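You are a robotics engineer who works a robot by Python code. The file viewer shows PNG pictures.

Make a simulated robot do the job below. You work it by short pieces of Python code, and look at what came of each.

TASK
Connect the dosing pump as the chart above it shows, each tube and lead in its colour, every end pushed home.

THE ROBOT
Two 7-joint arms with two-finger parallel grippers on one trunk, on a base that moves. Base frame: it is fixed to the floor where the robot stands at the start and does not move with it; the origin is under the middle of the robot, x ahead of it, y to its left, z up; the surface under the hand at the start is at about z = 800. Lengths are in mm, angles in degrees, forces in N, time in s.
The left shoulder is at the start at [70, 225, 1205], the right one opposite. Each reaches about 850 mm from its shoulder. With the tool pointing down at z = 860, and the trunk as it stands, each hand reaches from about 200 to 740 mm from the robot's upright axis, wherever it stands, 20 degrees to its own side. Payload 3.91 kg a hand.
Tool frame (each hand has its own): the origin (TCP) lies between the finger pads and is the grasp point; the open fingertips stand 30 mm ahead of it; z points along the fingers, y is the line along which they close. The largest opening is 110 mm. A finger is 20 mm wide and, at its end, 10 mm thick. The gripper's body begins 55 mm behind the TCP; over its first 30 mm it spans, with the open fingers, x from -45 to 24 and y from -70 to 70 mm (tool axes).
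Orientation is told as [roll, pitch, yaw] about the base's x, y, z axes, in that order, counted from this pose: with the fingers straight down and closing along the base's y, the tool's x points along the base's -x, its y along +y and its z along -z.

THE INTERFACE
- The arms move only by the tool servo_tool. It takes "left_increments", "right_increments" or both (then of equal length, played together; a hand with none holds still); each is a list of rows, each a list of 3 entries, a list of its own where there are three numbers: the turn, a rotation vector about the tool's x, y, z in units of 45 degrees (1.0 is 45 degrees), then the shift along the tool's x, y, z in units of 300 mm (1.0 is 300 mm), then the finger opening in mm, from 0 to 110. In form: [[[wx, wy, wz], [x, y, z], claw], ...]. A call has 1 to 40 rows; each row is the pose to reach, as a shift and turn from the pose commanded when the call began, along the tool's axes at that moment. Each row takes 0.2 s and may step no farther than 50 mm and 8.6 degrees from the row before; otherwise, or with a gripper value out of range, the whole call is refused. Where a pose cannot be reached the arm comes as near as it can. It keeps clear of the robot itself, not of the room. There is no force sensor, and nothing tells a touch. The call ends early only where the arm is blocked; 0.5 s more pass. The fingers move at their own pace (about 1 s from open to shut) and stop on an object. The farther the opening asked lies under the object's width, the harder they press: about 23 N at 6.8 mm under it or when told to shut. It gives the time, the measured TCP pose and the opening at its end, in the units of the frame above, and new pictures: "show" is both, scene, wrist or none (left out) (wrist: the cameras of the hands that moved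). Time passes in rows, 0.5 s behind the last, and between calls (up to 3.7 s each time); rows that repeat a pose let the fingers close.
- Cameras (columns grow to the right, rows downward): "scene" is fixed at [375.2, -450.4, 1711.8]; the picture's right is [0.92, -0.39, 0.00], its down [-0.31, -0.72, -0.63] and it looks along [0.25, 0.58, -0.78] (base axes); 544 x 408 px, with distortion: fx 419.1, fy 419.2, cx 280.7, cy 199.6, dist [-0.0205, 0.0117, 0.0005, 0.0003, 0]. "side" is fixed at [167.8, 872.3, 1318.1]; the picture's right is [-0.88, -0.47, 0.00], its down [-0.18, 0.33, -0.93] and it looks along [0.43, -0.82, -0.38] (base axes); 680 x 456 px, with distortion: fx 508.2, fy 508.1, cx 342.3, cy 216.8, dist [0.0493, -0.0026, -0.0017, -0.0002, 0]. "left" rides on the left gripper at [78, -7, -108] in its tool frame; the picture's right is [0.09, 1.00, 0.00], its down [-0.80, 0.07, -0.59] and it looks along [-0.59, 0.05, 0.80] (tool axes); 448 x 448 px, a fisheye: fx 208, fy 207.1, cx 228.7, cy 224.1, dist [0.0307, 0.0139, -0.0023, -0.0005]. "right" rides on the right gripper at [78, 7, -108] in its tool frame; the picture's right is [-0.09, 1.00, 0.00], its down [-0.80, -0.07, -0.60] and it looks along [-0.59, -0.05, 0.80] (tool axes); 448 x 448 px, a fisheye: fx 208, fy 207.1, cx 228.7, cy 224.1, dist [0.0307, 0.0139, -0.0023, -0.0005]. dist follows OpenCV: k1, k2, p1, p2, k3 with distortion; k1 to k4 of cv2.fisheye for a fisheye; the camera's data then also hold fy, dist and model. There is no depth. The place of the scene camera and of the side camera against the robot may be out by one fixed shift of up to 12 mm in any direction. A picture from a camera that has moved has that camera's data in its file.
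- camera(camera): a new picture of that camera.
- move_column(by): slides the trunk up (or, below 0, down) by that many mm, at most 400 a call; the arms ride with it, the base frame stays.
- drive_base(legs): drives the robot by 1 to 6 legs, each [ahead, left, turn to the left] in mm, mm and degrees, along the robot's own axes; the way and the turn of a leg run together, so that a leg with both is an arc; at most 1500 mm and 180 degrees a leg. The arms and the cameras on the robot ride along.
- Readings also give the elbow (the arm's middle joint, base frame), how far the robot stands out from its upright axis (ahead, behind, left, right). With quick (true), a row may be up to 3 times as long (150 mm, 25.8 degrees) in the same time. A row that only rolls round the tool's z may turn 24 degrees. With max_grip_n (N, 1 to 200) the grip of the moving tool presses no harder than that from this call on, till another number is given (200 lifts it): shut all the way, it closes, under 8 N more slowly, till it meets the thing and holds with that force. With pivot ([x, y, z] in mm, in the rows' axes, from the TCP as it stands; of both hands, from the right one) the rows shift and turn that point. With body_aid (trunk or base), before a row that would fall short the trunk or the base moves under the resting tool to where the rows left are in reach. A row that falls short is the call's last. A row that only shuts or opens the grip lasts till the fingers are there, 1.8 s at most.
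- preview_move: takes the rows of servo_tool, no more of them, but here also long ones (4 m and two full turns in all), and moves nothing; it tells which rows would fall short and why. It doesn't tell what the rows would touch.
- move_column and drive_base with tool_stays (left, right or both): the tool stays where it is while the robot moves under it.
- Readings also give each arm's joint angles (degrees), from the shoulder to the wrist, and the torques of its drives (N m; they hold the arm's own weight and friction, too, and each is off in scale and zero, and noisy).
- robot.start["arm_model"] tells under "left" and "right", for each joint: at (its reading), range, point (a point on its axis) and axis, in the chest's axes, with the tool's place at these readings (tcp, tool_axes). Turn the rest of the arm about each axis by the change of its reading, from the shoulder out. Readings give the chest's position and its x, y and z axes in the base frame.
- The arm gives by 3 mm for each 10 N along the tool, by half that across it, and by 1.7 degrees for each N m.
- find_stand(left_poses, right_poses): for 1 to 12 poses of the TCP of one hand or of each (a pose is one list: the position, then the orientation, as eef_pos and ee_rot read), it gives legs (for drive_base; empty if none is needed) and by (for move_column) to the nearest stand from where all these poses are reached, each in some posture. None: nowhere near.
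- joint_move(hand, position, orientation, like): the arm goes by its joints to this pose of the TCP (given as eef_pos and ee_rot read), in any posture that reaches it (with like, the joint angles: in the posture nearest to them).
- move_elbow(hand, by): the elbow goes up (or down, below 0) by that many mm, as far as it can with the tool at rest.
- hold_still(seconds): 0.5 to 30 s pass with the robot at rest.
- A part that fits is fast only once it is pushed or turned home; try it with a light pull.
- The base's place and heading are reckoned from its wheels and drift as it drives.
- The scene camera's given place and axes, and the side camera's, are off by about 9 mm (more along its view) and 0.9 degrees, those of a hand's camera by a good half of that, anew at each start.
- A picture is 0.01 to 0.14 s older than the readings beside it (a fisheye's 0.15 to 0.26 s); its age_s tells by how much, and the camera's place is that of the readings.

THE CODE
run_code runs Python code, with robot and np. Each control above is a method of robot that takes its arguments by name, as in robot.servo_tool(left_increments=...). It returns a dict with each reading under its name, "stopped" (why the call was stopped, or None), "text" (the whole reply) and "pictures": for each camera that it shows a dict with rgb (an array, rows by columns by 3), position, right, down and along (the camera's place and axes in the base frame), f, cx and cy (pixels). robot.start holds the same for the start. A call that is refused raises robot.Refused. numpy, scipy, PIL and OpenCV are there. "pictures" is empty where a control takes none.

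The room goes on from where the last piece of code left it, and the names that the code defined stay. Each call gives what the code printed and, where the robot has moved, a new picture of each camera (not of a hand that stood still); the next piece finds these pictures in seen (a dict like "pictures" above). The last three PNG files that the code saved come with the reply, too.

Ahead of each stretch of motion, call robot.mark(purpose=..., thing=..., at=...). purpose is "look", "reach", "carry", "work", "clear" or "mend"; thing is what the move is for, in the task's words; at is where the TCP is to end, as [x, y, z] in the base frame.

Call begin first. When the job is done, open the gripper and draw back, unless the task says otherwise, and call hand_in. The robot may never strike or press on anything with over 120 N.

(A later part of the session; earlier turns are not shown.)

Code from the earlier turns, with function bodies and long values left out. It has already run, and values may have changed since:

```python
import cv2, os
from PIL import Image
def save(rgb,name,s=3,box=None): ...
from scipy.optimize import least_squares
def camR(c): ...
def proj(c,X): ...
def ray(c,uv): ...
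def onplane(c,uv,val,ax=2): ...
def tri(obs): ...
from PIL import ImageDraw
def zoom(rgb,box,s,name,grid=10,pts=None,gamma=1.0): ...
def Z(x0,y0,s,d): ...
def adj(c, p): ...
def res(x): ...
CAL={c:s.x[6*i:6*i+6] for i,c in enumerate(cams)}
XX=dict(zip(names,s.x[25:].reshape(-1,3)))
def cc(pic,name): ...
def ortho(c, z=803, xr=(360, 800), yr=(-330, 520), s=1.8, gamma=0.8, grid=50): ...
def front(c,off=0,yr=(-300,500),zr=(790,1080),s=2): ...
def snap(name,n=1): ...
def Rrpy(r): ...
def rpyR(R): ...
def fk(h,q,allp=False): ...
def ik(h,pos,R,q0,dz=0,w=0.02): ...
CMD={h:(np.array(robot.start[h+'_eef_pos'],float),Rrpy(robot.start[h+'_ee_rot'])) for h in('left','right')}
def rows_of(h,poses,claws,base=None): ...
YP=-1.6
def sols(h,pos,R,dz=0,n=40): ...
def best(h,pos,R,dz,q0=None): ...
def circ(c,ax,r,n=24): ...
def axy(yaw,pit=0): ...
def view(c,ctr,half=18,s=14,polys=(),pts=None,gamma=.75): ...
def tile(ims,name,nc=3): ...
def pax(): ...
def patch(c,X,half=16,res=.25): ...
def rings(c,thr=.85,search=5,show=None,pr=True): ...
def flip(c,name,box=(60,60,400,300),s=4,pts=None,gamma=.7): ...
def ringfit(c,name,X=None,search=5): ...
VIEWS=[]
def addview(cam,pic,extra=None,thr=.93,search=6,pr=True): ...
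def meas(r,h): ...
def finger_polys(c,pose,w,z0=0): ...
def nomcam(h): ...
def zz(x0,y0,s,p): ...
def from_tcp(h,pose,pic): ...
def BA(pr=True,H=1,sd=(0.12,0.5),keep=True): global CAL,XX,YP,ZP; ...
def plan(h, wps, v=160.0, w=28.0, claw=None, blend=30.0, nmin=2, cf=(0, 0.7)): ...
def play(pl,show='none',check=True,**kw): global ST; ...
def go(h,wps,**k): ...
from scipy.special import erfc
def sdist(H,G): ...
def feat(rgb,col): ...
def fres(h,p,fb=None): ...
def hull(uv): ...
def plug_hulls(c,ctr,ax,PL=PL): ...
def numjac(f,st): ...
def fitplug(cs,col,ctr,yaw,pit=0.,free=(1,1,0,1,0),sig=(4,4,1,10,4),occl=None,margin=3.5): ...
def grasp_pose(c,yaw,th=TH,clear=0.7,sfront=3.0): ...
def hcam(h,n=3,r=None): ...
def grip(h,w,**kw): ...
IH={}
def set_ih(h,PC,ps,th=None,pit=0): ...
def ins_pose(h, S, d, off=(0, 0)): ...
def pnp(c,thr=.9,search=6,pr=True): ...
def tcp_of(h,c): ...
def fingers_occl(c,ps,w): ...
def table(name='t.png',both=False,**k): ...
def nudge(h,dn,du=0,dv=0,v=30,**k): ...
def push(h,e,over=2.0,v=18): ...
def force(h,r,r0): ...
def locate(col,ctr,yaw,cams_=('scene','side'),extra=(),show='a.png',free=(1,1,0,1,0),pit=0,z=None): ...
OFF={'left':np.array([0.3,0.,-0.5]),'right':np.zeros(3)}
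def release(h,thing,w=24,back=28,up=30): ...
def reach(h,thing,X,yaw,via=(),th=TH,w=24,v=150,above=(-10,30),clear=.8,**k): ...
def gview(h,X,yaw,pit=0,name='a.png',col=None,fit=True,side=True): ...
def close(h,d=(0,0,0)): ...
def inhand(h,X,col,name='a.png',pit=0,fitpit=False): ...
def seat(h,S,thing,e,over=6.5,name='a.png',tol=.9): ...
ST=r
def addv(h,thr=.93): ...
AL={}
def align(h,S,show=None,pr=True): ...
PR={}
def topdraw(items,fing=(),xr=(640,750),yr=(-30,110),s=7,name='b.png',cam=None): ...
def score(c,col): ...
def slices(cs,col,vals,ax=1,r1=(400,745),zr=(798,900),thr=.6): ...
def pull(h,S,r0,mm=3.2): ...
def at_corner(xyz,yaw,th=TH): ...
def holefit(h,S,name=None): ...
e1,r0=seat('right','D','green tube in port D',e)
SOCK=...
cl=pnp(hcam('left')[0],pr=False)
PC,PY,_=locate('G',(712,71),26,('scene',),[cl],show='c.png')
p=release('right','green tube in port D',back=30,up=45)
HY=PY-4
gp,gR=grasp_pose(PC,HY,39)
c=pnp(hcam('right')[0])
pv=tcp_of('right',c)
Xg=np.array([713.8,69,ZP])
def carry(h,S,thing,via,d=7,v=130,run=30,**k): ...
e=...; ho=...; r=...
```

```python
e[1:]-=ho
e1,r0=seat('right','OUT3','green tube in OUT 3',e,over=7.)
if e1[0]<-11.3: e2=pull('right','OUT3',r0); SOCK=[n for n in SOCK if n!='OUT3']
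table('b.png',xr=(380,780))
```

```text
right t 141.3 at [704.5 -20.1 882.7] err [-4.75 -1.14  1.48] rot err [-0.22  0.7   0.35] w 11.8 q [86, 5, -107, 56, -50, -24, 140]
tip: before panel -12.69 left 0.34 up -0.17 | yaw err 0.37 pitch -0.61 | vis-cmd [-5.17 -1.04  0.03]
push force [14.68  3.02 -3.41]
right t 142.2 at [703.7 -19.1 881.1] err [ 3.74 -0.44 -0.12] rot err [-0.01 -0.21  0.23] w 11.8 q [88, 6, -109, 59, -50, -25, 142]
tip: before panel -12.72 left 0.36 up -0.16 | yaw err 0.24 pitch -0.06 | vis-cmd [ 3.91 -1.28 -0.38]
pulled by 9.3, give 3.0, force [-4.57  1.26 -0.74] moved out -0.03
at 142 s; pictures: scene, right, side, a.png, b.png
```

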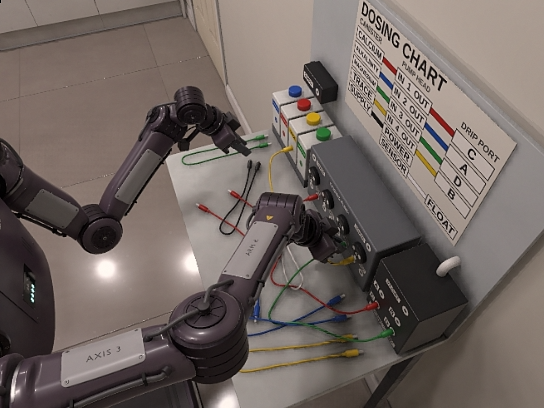

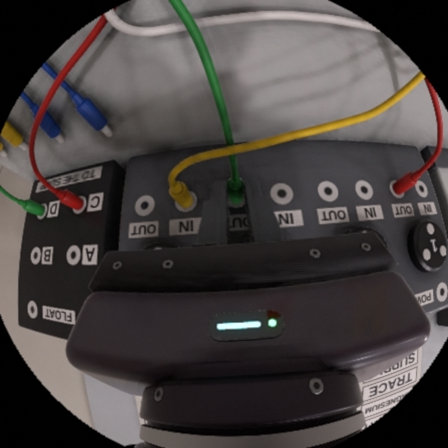

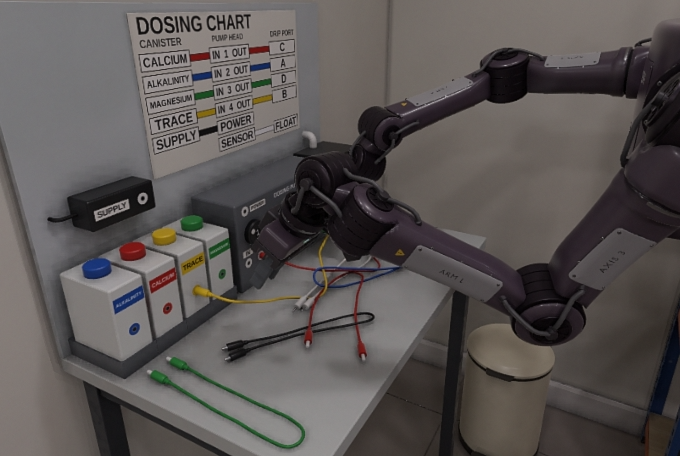

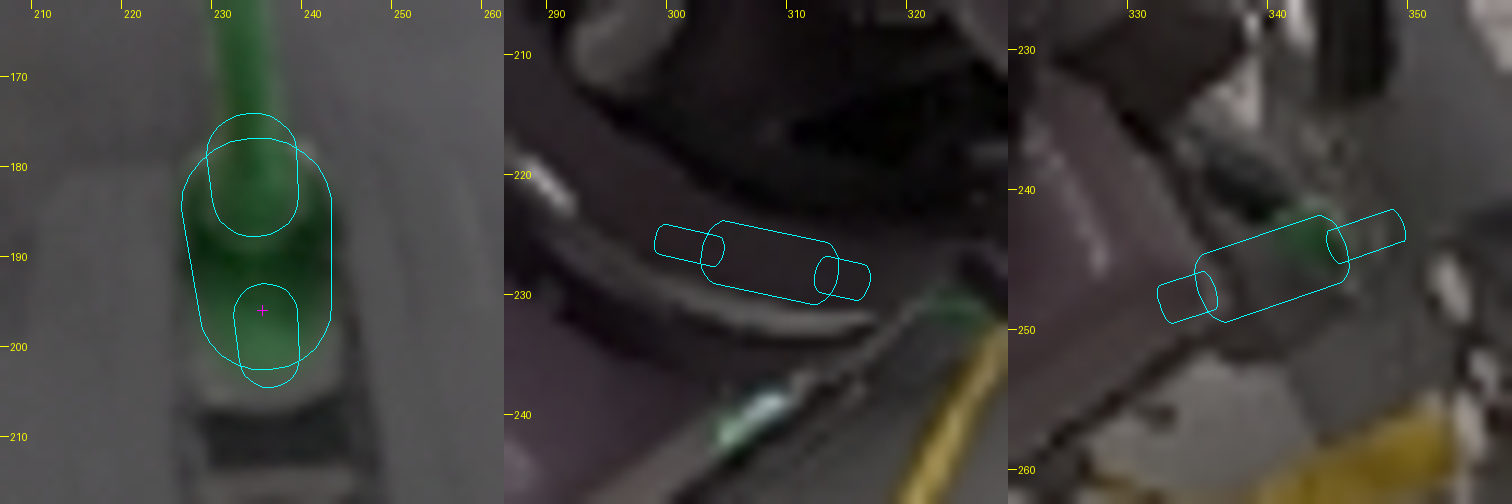

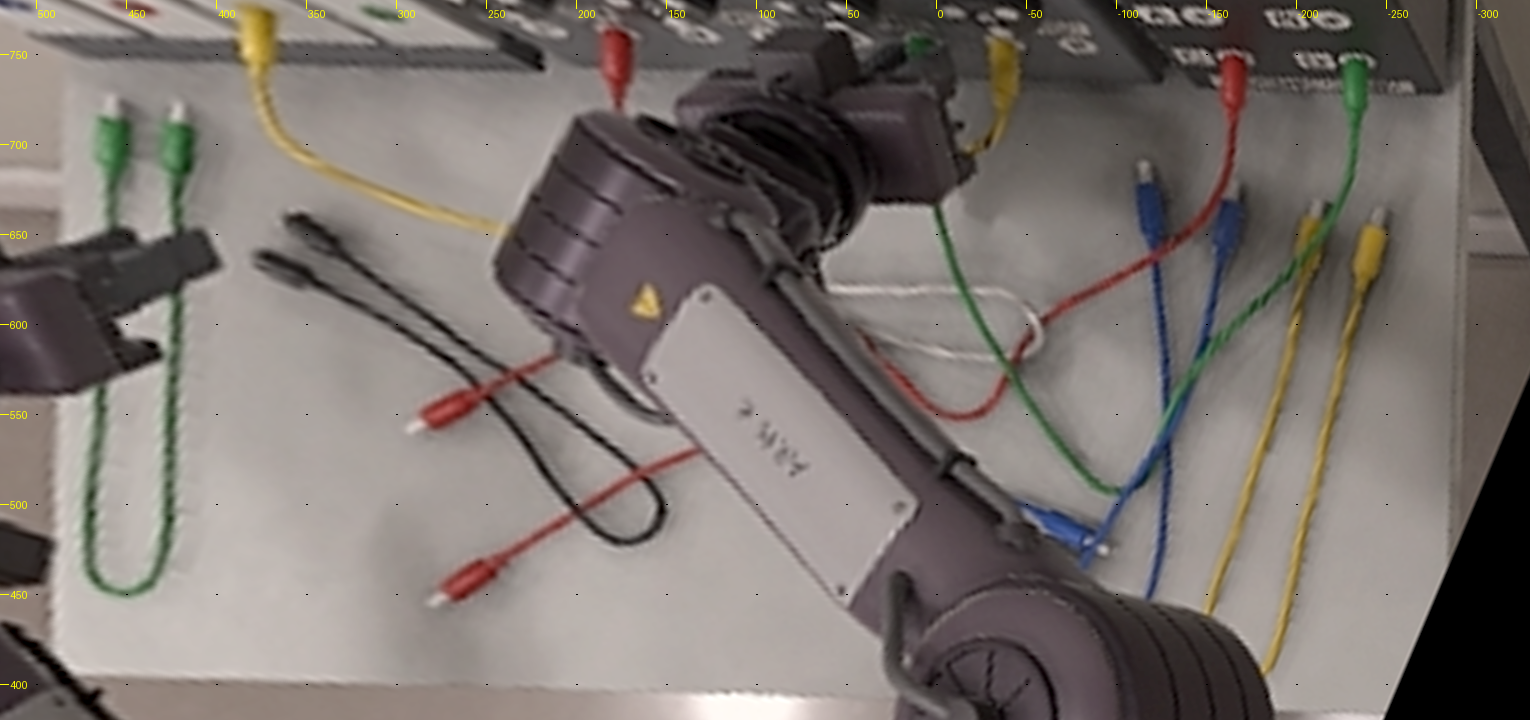

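```python
cr=pnp(hcam('right')[0]); s2=cc(snap('scene',3)[0],'scene')
slices([s2,cr],'R',range(-180,-99,10),r1=(600,720),zr=(800,860)); slices([s2,cr],'G',range(-245,-180,10),r1=(580,720),zr=(800,860))
for n,x0,yw in (('B1a',(665,-120),8),('B1b',(655,-162),-10),('Y2a',(645,-208),-9),('Y2b',(640,-243),-11)):
    PR[n]=locate(n[0],x0,yw,('scene',),[cr] if n[0]=='B' else [],show=None)
topdraw([PR[n][:2] for n in('B1a','B1b','Y2a','Y2b')],[(PR['B1b'][0],PR['B1b'][1],19)],xr=(560,740),yr=(-280,-40),s=5)
tile([view(q,PR['B1b'][0],half=24,s=12,polys=plug_hulls(q,PR['B1b'][0],axy(PR['B1b'][1]))) for q in (cr,s2)],'a.png',2)
```

```text
pnp ['IN1', 'IN2', 'OUT2', 'IN3', 'OUT4', 'POWER', 'A', 'B', 'FLOAT'] res px [-0.06, 0.05, 0.11, 0.11, 0.09, -0.0, -0.12, -0.06, -0.02, 0.04, 0.02, -0.12, -0.06, 0.06, 0.02, -0.04, 0.04, -0.05]
R {-180: [(706, 846)], -170: [(662, 841), (713, 845)], -160: [(649, 836)], -150: [(641, 834), (633, 842), (632, 843), (631, 845)], -140: [(637, 820), (635, 832), (625, 848)], -130: [(630, 827), (618, 853)], -120: [(625, 827), (611, 857)], -110: [(620, 824)], -100: [(620, 804), (616, 821)]}
G {-245: [(707, 847)], -235: [(711, 842), (713, 843)], -225: [], -215: [], -205: [], -195: [], -185: []}
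plug [ 663.55 -119.57  805.41] yaw 1.8 pitch 0.0 err 0.45
plug [ 655.21 -161.58  805.41] yaw -16.1 pitch 0.0 err 1.62
plug [ 644.54 -208.37  805.41] yaw -4.6 pitch 0.0 err 0.59
plug [ 639.47 -241.72  805.41] yaw -13.4 pitch 0.0 err 0.40
at 142 s; pictures: b.png, a.png
```

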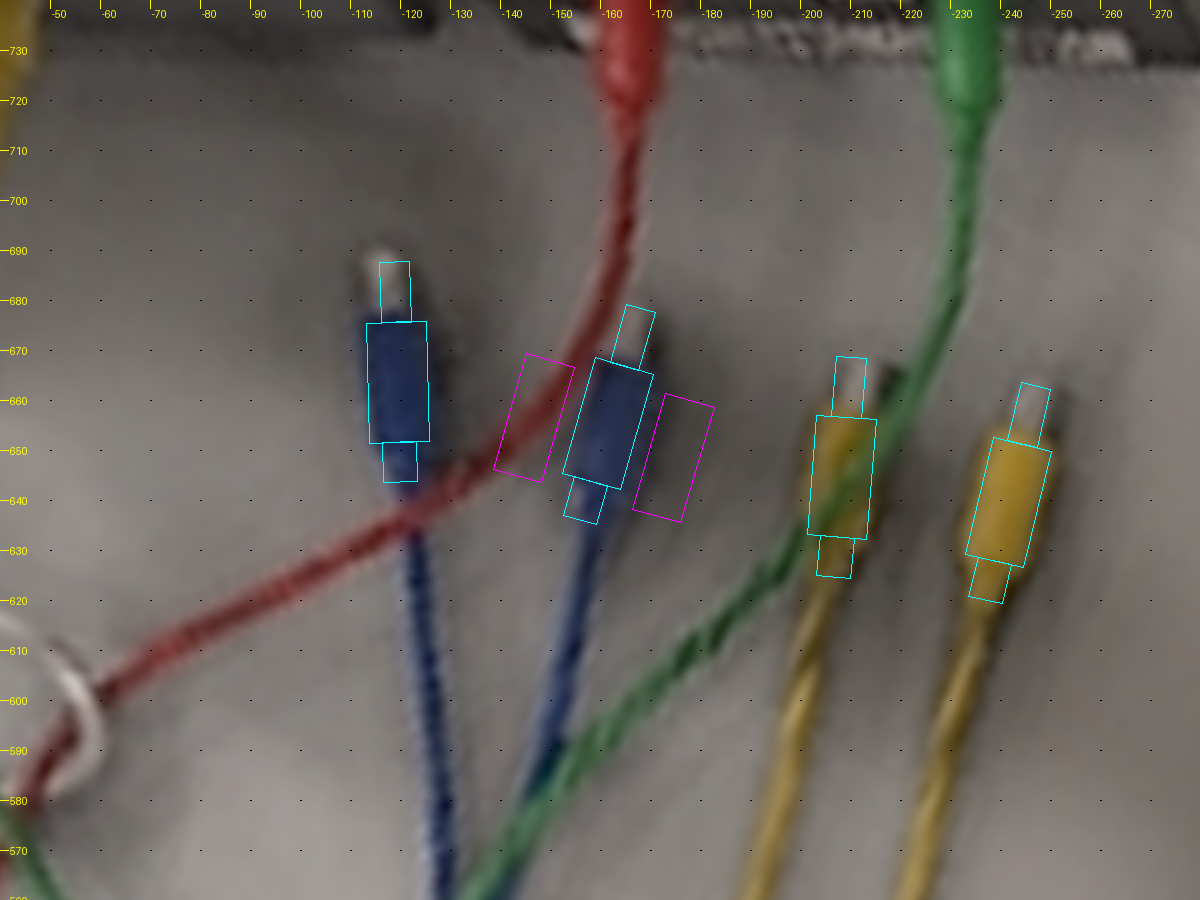

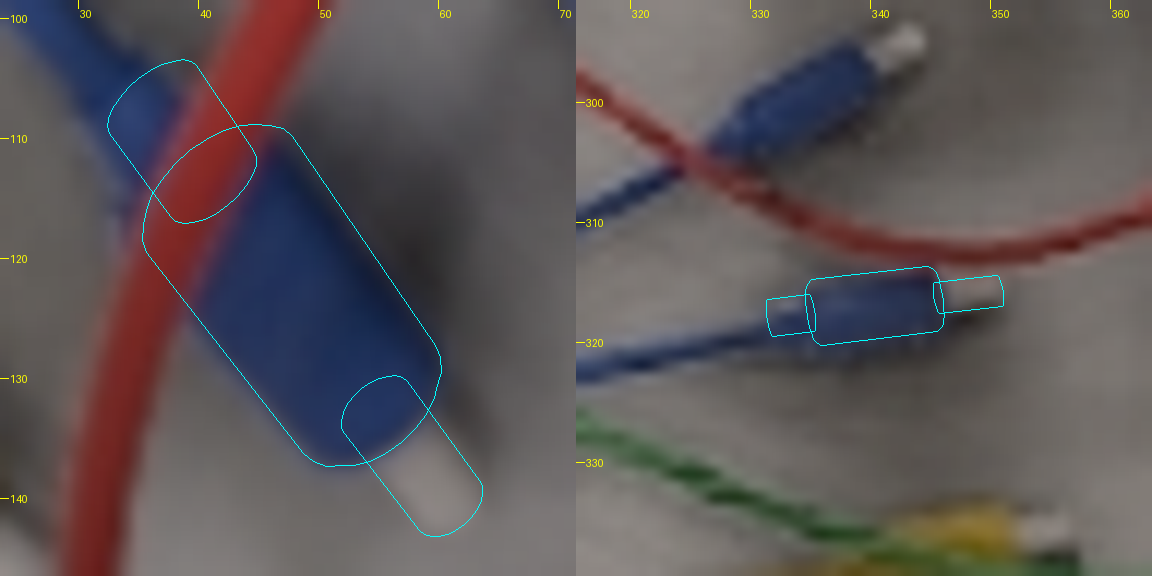

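```python
PC=np.array([654.6,-162.2,ZP]); PY=HY=-13.
p=release('right','green tube in OUT 3',back=28,up=42)
OFF['right']=np.array([.3,-.9,-.9]); o=OFF['right']
gp,gR=grasp_pose(PC,HY,clear=.9); a=axy(HY)
robot.mark(purpose='reach',thing='blue tube, end for OUT 2',at=[float(v) for v in gp])
ent=gp-o-a*30+[0,0,3]
r=go('right',[(p,None),(ent-gR@[0,0,78],gR),(ent,gR),(gp-o,gR)],v=125,claw=20,blend=12,hold=1)
X2,y2,pv=gview('right',PC,PY,col='B')
```

```text
right t 143.2 at [700.1 -17.8 880.7] err [ 0.14  0.86 -0.52] rot err [ 0.08 -0.01  0.2 ] w 23.9 q [87, 6, -109, 59, -50, -25, 143]
right t 147.0 at [ 637.4 -159.   833.6] err [-1.58 -1.24  1.78] rot err [0.02 0.1  0.  ] w 20.0 q [85, 28, -109, 79, -53, -30, 151]
vis-cmd [-2.2  -0.92 -0.36] | tip over table 1.42 | plug centre ahead of tip 9.5, left 0.4, yaw diff 0.5 | moved [-0.79  0.01  0.  ]
at 147 s; pictures: scene, right, side, a.png
```

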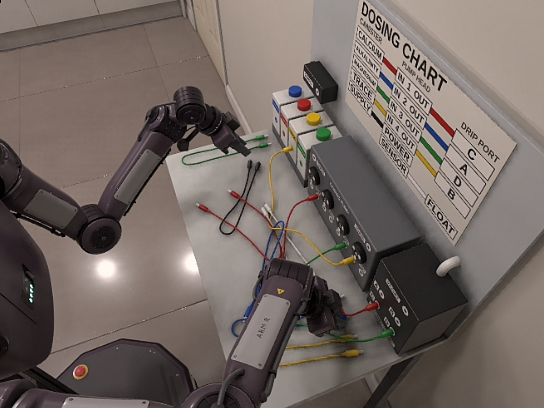

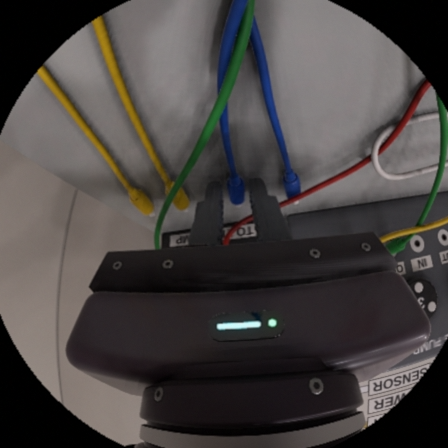

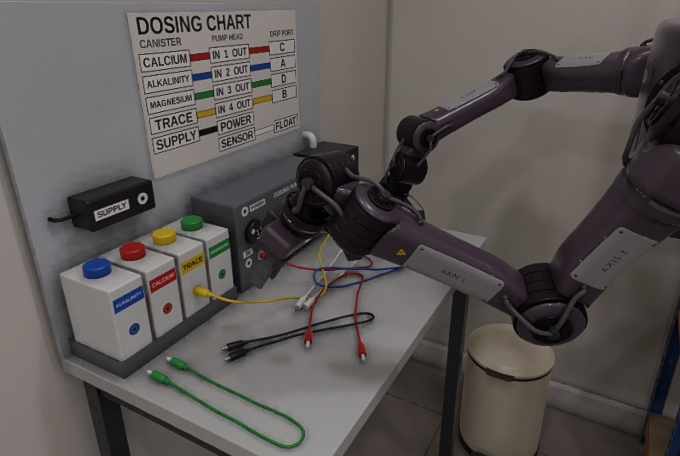

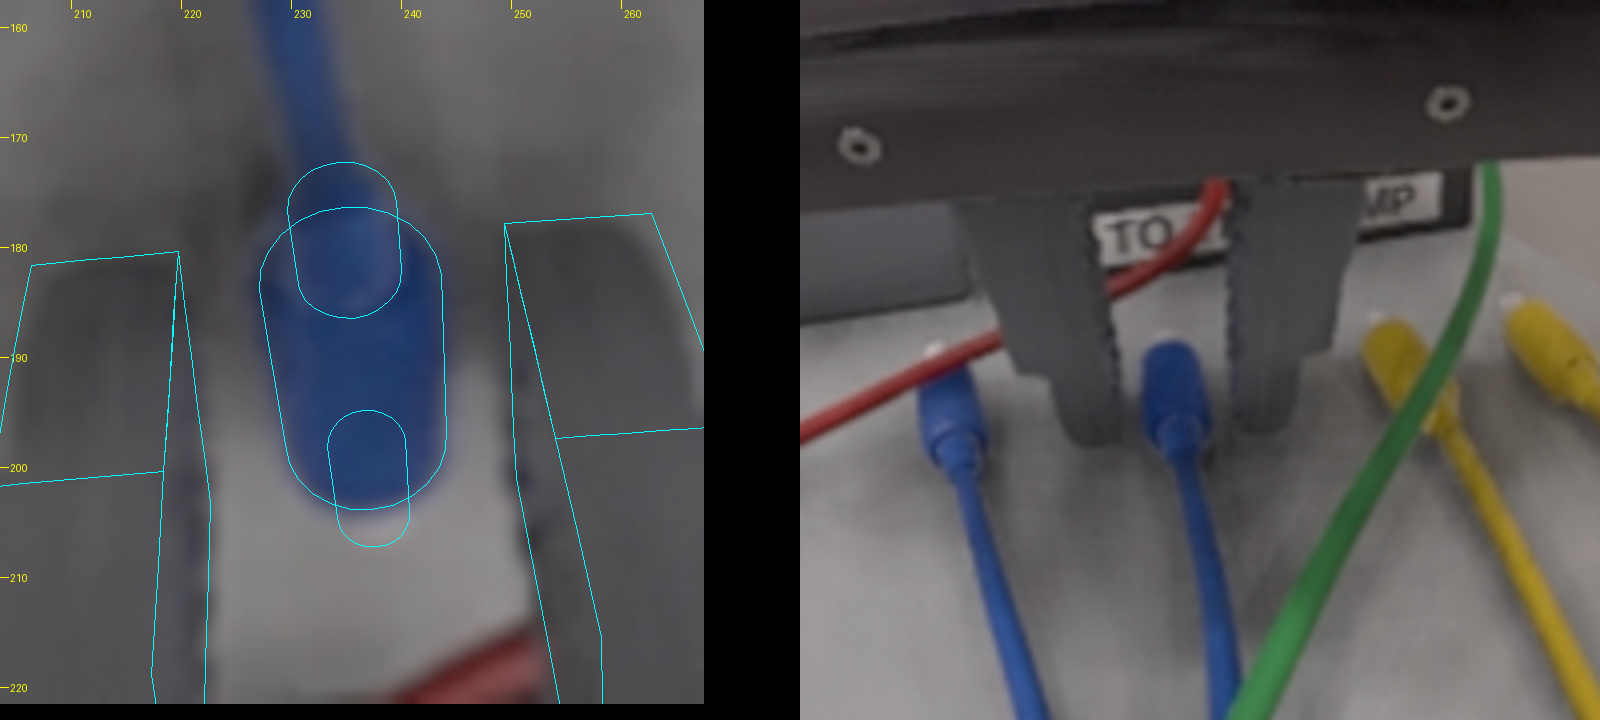

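```python
r=close('right',a*1.2+np.array([0,0,-.6]))
inhand('right',X2,'B',name='c.png')
if 11<r['right_width']<12.3:
    OFF['right']=np.array([.8,.3,-.6])
    r=carry('right','OUT2','blue tube to OUT 2',[at_corner((612,-153,809),HY),at_corner((604,-138,872),-8),at_corner((655,-10,872),YP)],v=125,run=22)
    e=align('right','OUT2','a.png'); ho=holefit('right','OUT2'); table('b.png',xr=(380,780))
```

```text
right t 148.5 at [ 638.8 -158.2  832.7] err [-1.35 -0.17  1.48] rot err [0.02 0.1  0.  ] w 11.8 q [85, 28, -109, 79, -52, -30, 150]
fit dz -0.03 pitch 0.0 err 0.50 vis-cmd [-0.84 -1.4  -0.17]
in hand [ 1.51  0.   29.57] 32.83578366499906
right t 153.4 at [690.7  58.6 885.2] err [-0.04 -1.41  2.28] rot err [-0.   -0.06 -0.27] w 11.8 q [86, -11, -105, 39, -57, -18, 141]
tip: before panel 7.31 left -2.02 up 2.02 | yaw err -0.05 pitch 0.52 | vis-cmd [ 0.2  -1.59  1.06]
hole offset left -0.19 up -0.01 r 3.75 rms 3.4 n 897
at 154 s; pictures: scene, right, side, c.png, a.png, b.png
```

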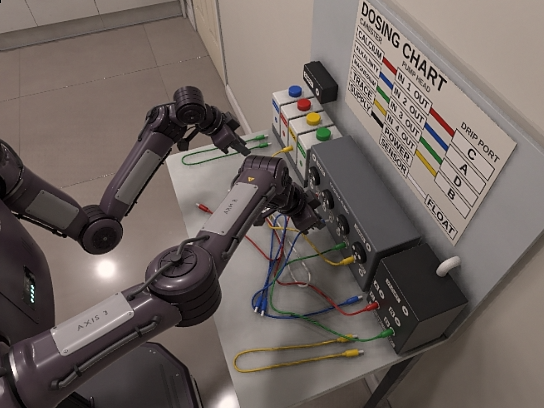

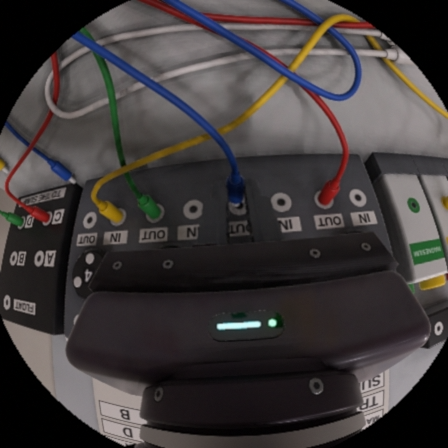

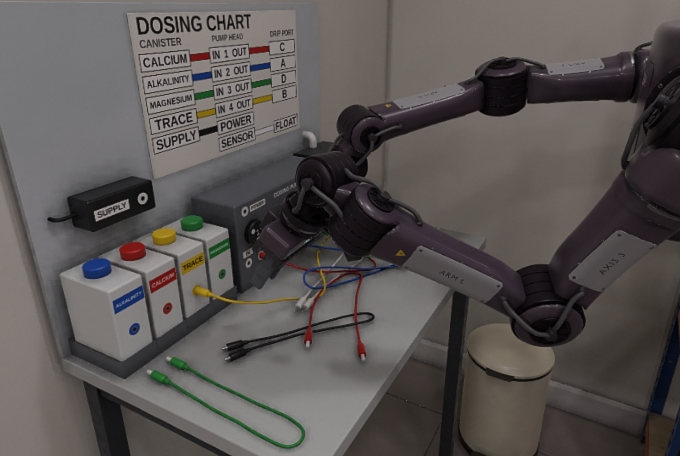

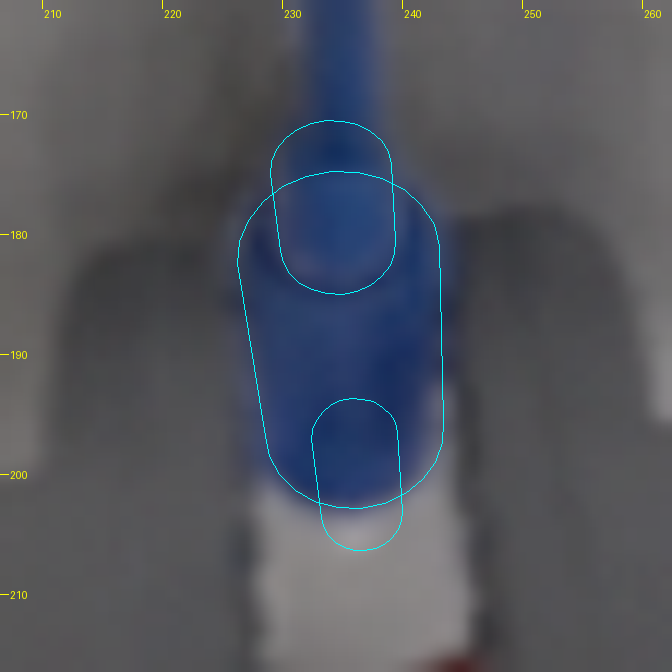

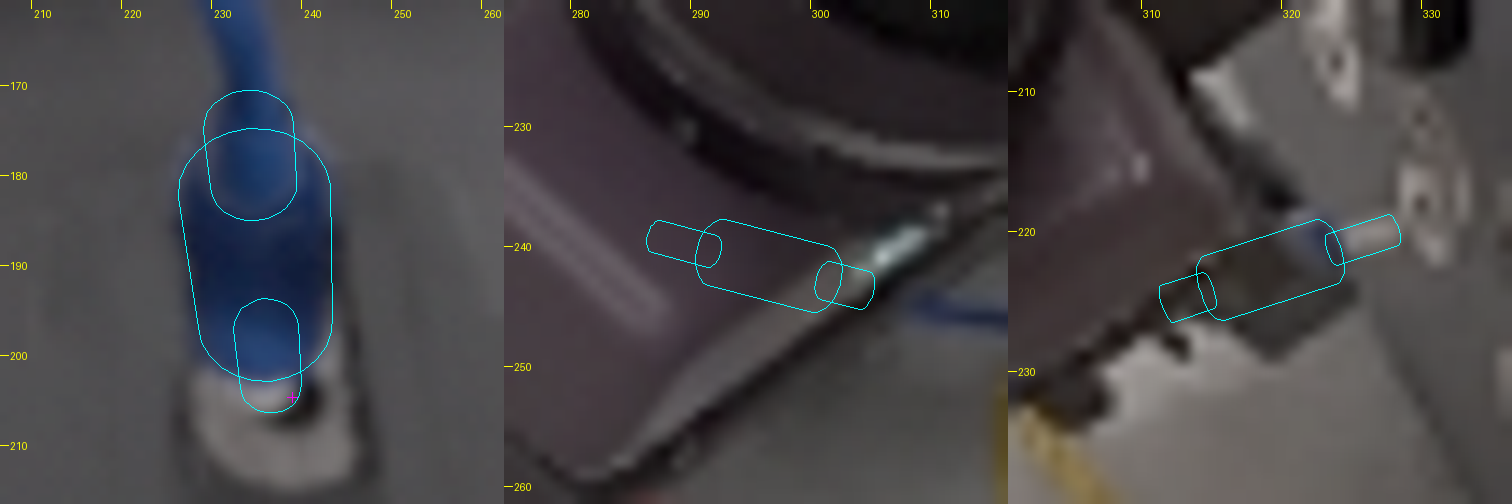

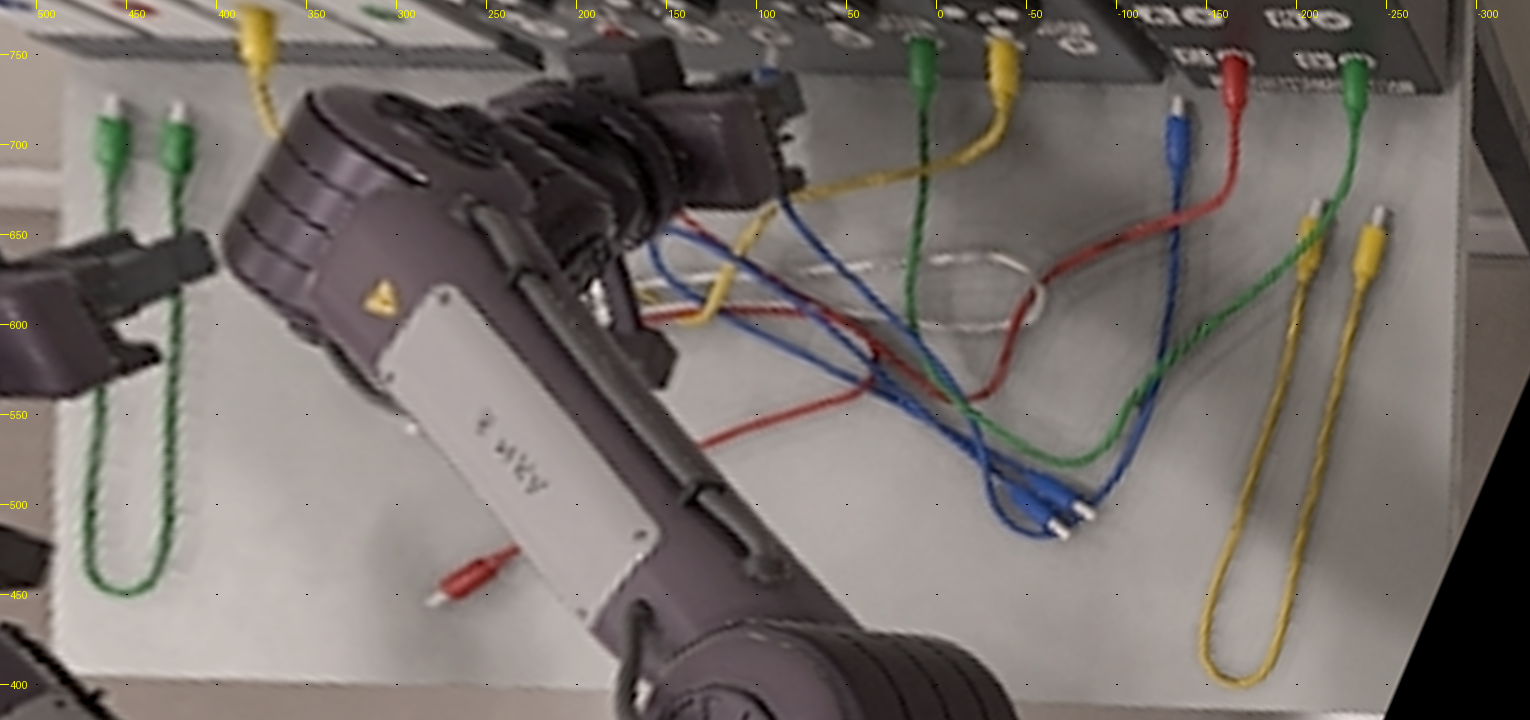

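```python
def seat(h,S,thing,e,over=6.8,name='a.png',bias=(0,0)):
    e=e.copy(); e[1:]+=bias
    if max(abs(e[1]),abs(e[2]))>1.4 and e[0]>3:
        nudge(h,e[0]-2.2,-e[1],-e[2],v=25); e=align(h,S); e[1:]+=bias
        if max(abs(e[1]),abs(e[2]))>1.7: print('not aligned'); return e,None
    r0=ST
    robot.mark(purpose='work',thing='push '+thing+' home and pull lightly',at=[float(a) for a in ins_pose(h,S,-12)[0]])
    r=push(h,e,over=over,v=24); F=force(h,r,r0); e1=align(h,S,name); print('push force',F)
    return e1,r0
def finish(h,S,thing,e,bias=(0,0),ok=-11.3,**k):
    global SOCK
    e1,r0=seat(h,S,thing,e,bias=bias,**k)
    if r0 is not None and e1[0]<ok: e2=pull(h,S,r0); SOCK=[n for n in SOCK if n!=S]
    return e1,r0
e1,r0=finish('right','OUT2','blue tube in OUT 2',e,bias=-ho+[-.4,0])
table('b.png',xr=(380,780))
```

```text
right t 154.4 at [696.3  61.9 882.2] err [ 0.38 -0.17  1.31] rot err [-0.   -0.06 -0.17] w 11.8 q [85, -13, -105, 35, -57, -17, 140]
tip: before panel 2.62 left 1.02 up -0.79 | yaw err -0.05 pitch 0.61 | vis-cmd [-0.24 -0.75  0.22]
right t 157.9 at [711.   61.4 883. ] err [-6.3   0.83  1.33] rot err [-0.4   0.85  0.07] w 11.7 q [66, -11, -53, 31, -38, -56, 85]
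tip: before panel -12.37 left 0.22 up -0.59 | yaw err 0.12 pitch -0.82 | vis-cmd [-6.03 -0.53  0.61]
push force [13.63  4.81  6.74]
right t 158.8 at [711.9  60.9 882.8] err [3.58 0.04 1.13] rot err [-0.1  -0.36 -0.02] w 11.8 q [64, -9, -54, 37, -38, -58, 87]
tip: before panel -13.21 left 0.13 up -0.40 | yaw err -0.10 pitch -0.06 | vis-cmd [ 3.46 -0.87  0.29]
pulled by 9.0, give 3.7, force [-10.73   0.93   7.2 ] moved out -0.84
at 159 s; pictures: scene, right, side, a.png, b.png
```

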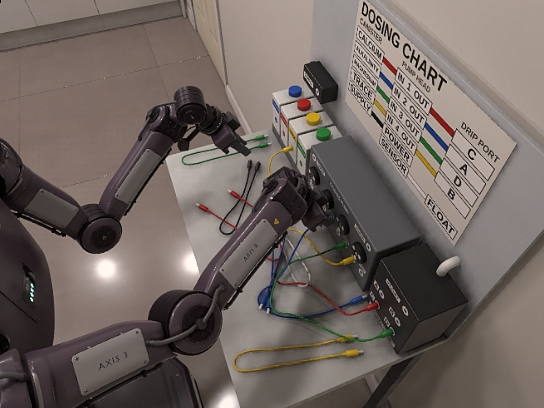

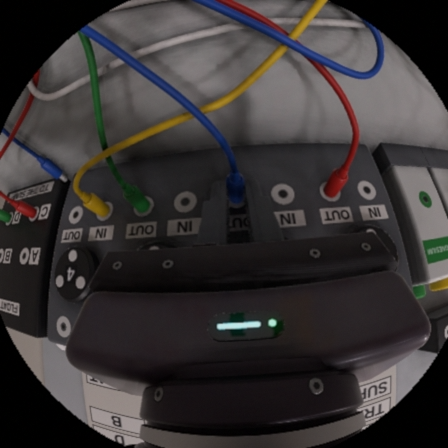

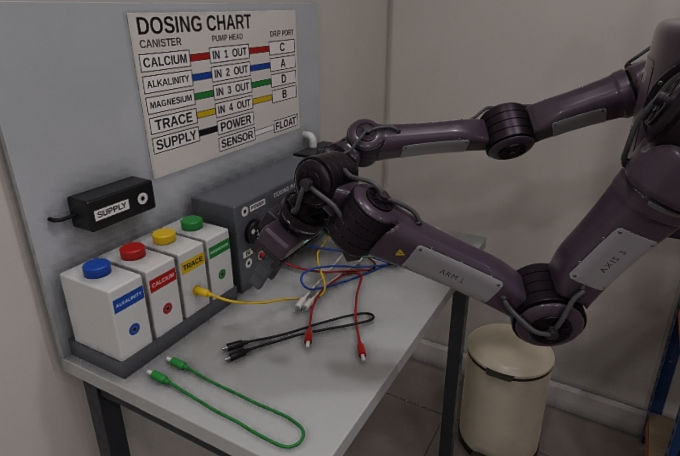

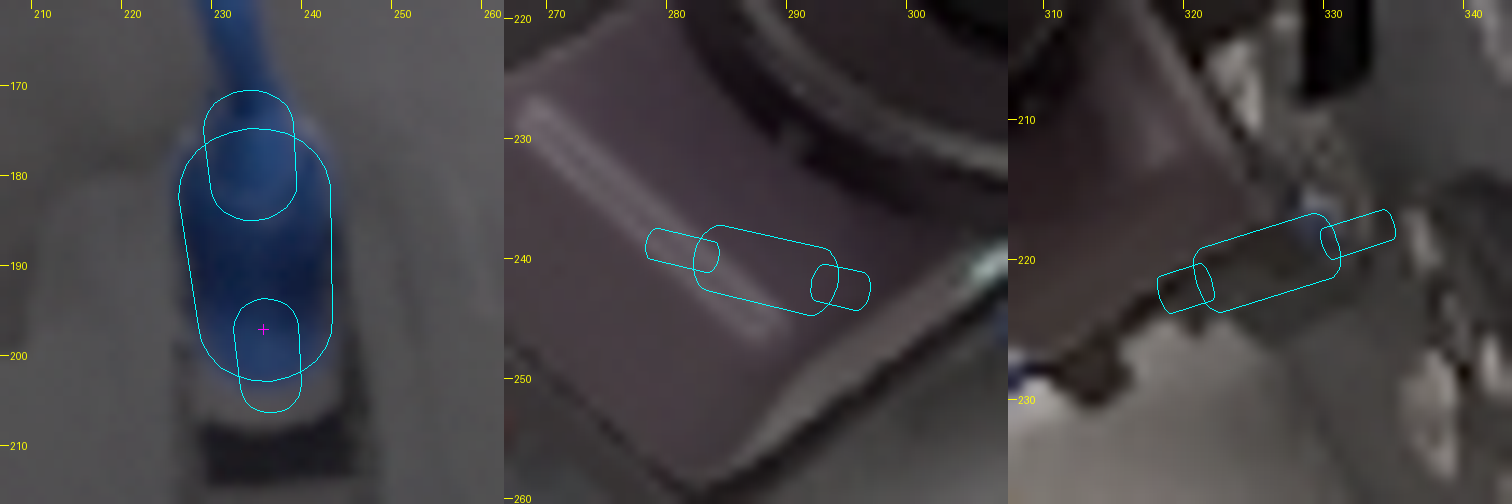

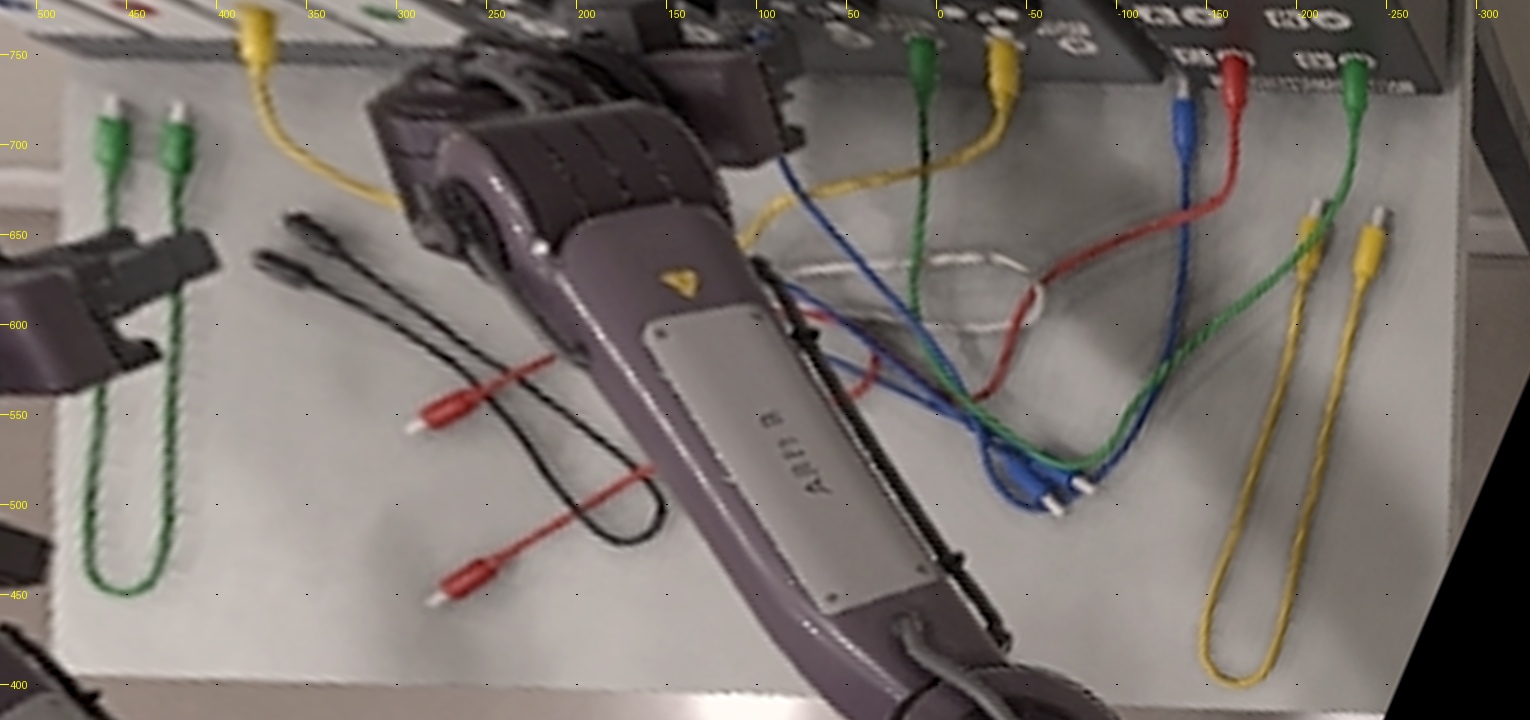

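```python
PC,PY,_=locate('B',(711,-136),2,('scene',),show='c.png')
p=release('right','blue tube in OUT 2',back=30,up=42)
OFF['right']=np.array([-.3,-.9,-.6])
gp,gR=grasp_pose(PC,PY,35)
r=reach('right','blue tube, end for port A',PC,PY,via=[(p,None),(gp+[-32,10,88],None)],th=35,v=160,w=22,above=(-12,30),clear=.9)
X2,y2,pv=gview('right',PC,PY,col='B')
```

```text
plug [ 710.13 -139.18  805.41] yaw 1.8 pitch 0.0 err 0.26
right t 159.6 at [708.3  61.1 881.8] err [-0.02  0.24  0.13] rot err [-0.   -0.06 -0.07] w 23.8 q [64, -9, -54, 38, -39, -58, 88]
right t 163.7 at [ 695.1 -139.1  832.3] err [ 1.06 -0.3   1.08] rot err [ 0.   -0.1  -0.14] w 21.7 q [48, 22, -48, 67, -41, -50, 80]
no rings operands could not be broadcast together with shapes (1,0) (3,) 
vis-cmd [ 1.06 -0.3   1.08] | tip over table 2.60 | plug centre ahead of tip 14.0, left -0.0, yaw diff -5.5 | moved [8.08 0.72 0.  ]
at 164 s; pictures: scene, right, side, c.png, a.png
```

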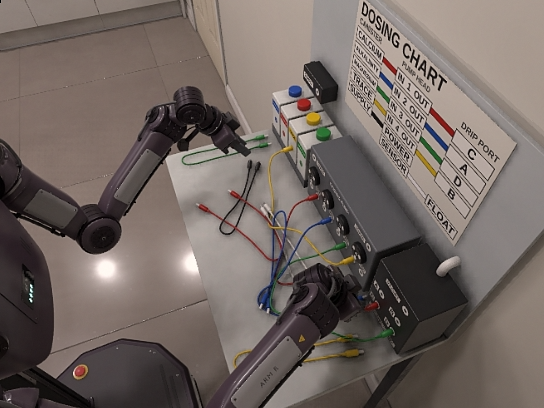

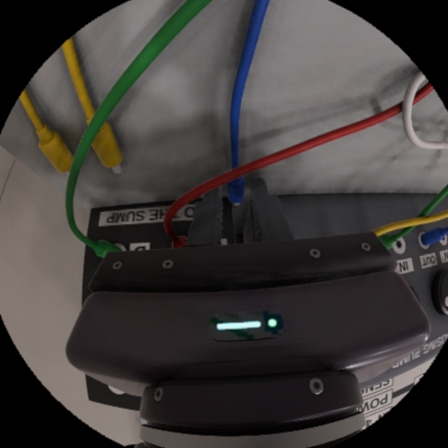

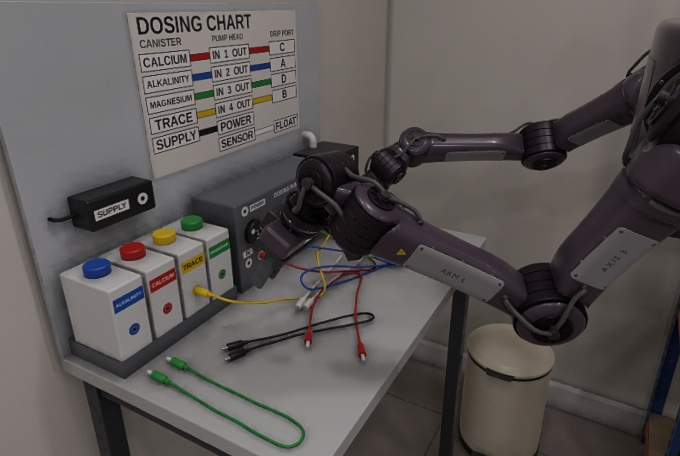

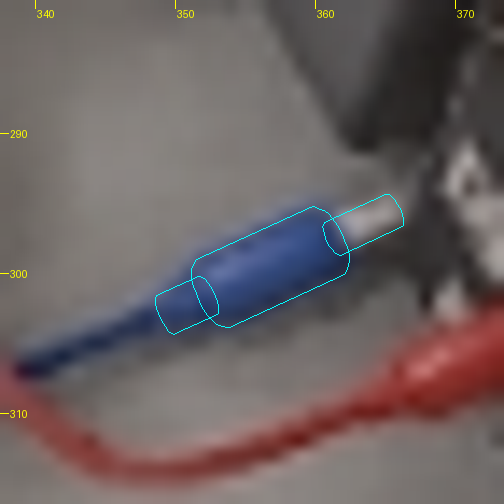

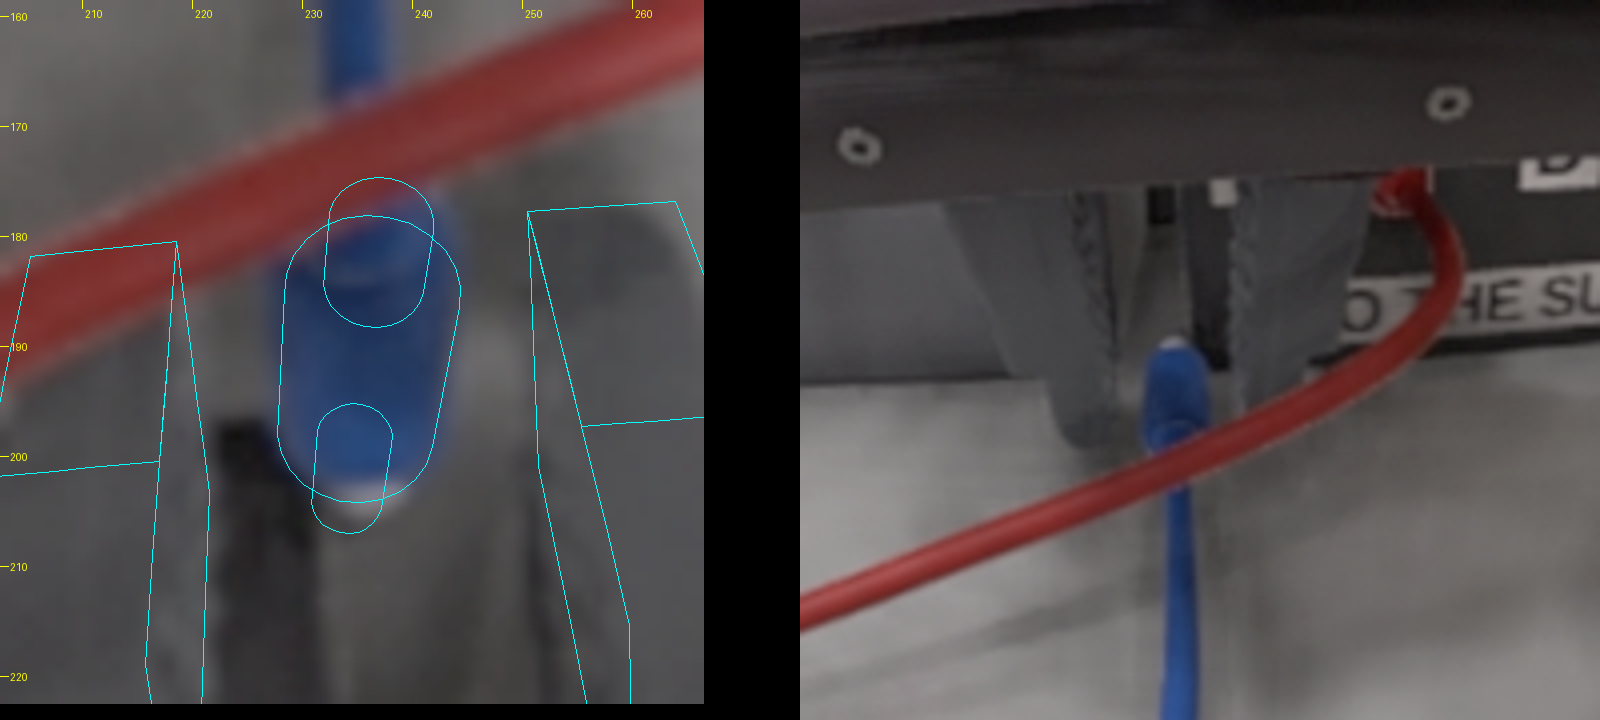

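```python
def vcam(v): return adj(from_tcp(v['cam'],v['pose'],v['pic']),CAL[v['cam']]+v['d'])
def onpanel(y,z): return np.array([XX['IN2'][0]+(y-XX['IN2'][1])*np.tan(np.radians(-YP)),y,z])
def frontv(c,yr=(-285,480),zr=(798,990),s=2):
    ys=np.arange(yr[1],yr[0],-1/s); zs=np.arange(zr[1],zr[0],-1/s); Y,Zz=np.meshgrid(ys,zs); X=XX['IN2'][0]+(Y-XX['IN2'][1])*np.tan(np.radians(-YP))
    uv=proj(c,np.stack([X.ravel(),Y.ravel(),Zz.ravel()],1)).astype(np.float32).reshape(X.shape+(2,))
    im=Image.fromarray((255*(cv2.remap(c['rgb'],uv[...,0],uv[...,1],cv2.INTER_CUBIC)/255.)**.7).astype(np.uint8)); d=ImageDraw.Draw(im)
    for y in range(-250,480,50): d.text(((yr[1]-y)*s,0),'|'+str(y),fill=(255,255,0))
    for z in range(800,990,20): d.text((0,(zr[1]-z)*s-5),'-'+str(z),fill=(255,255,0))
    return im
print([(i,v['cam']) for i,v in enumerate(VIEWS)])
tile([frontv(vcam(VIEWS[i])) for i in (4,6,7,8)],'a.png',1)
```

```text
[(0, 'scene'), (1, 'side'), (2, 'right'), (3, 'left'), (4, 'left'), (5, 'left'), (6, 'left'), (7, 'right'), (8, 'left')]
at 164 s; pictures: a.png
```

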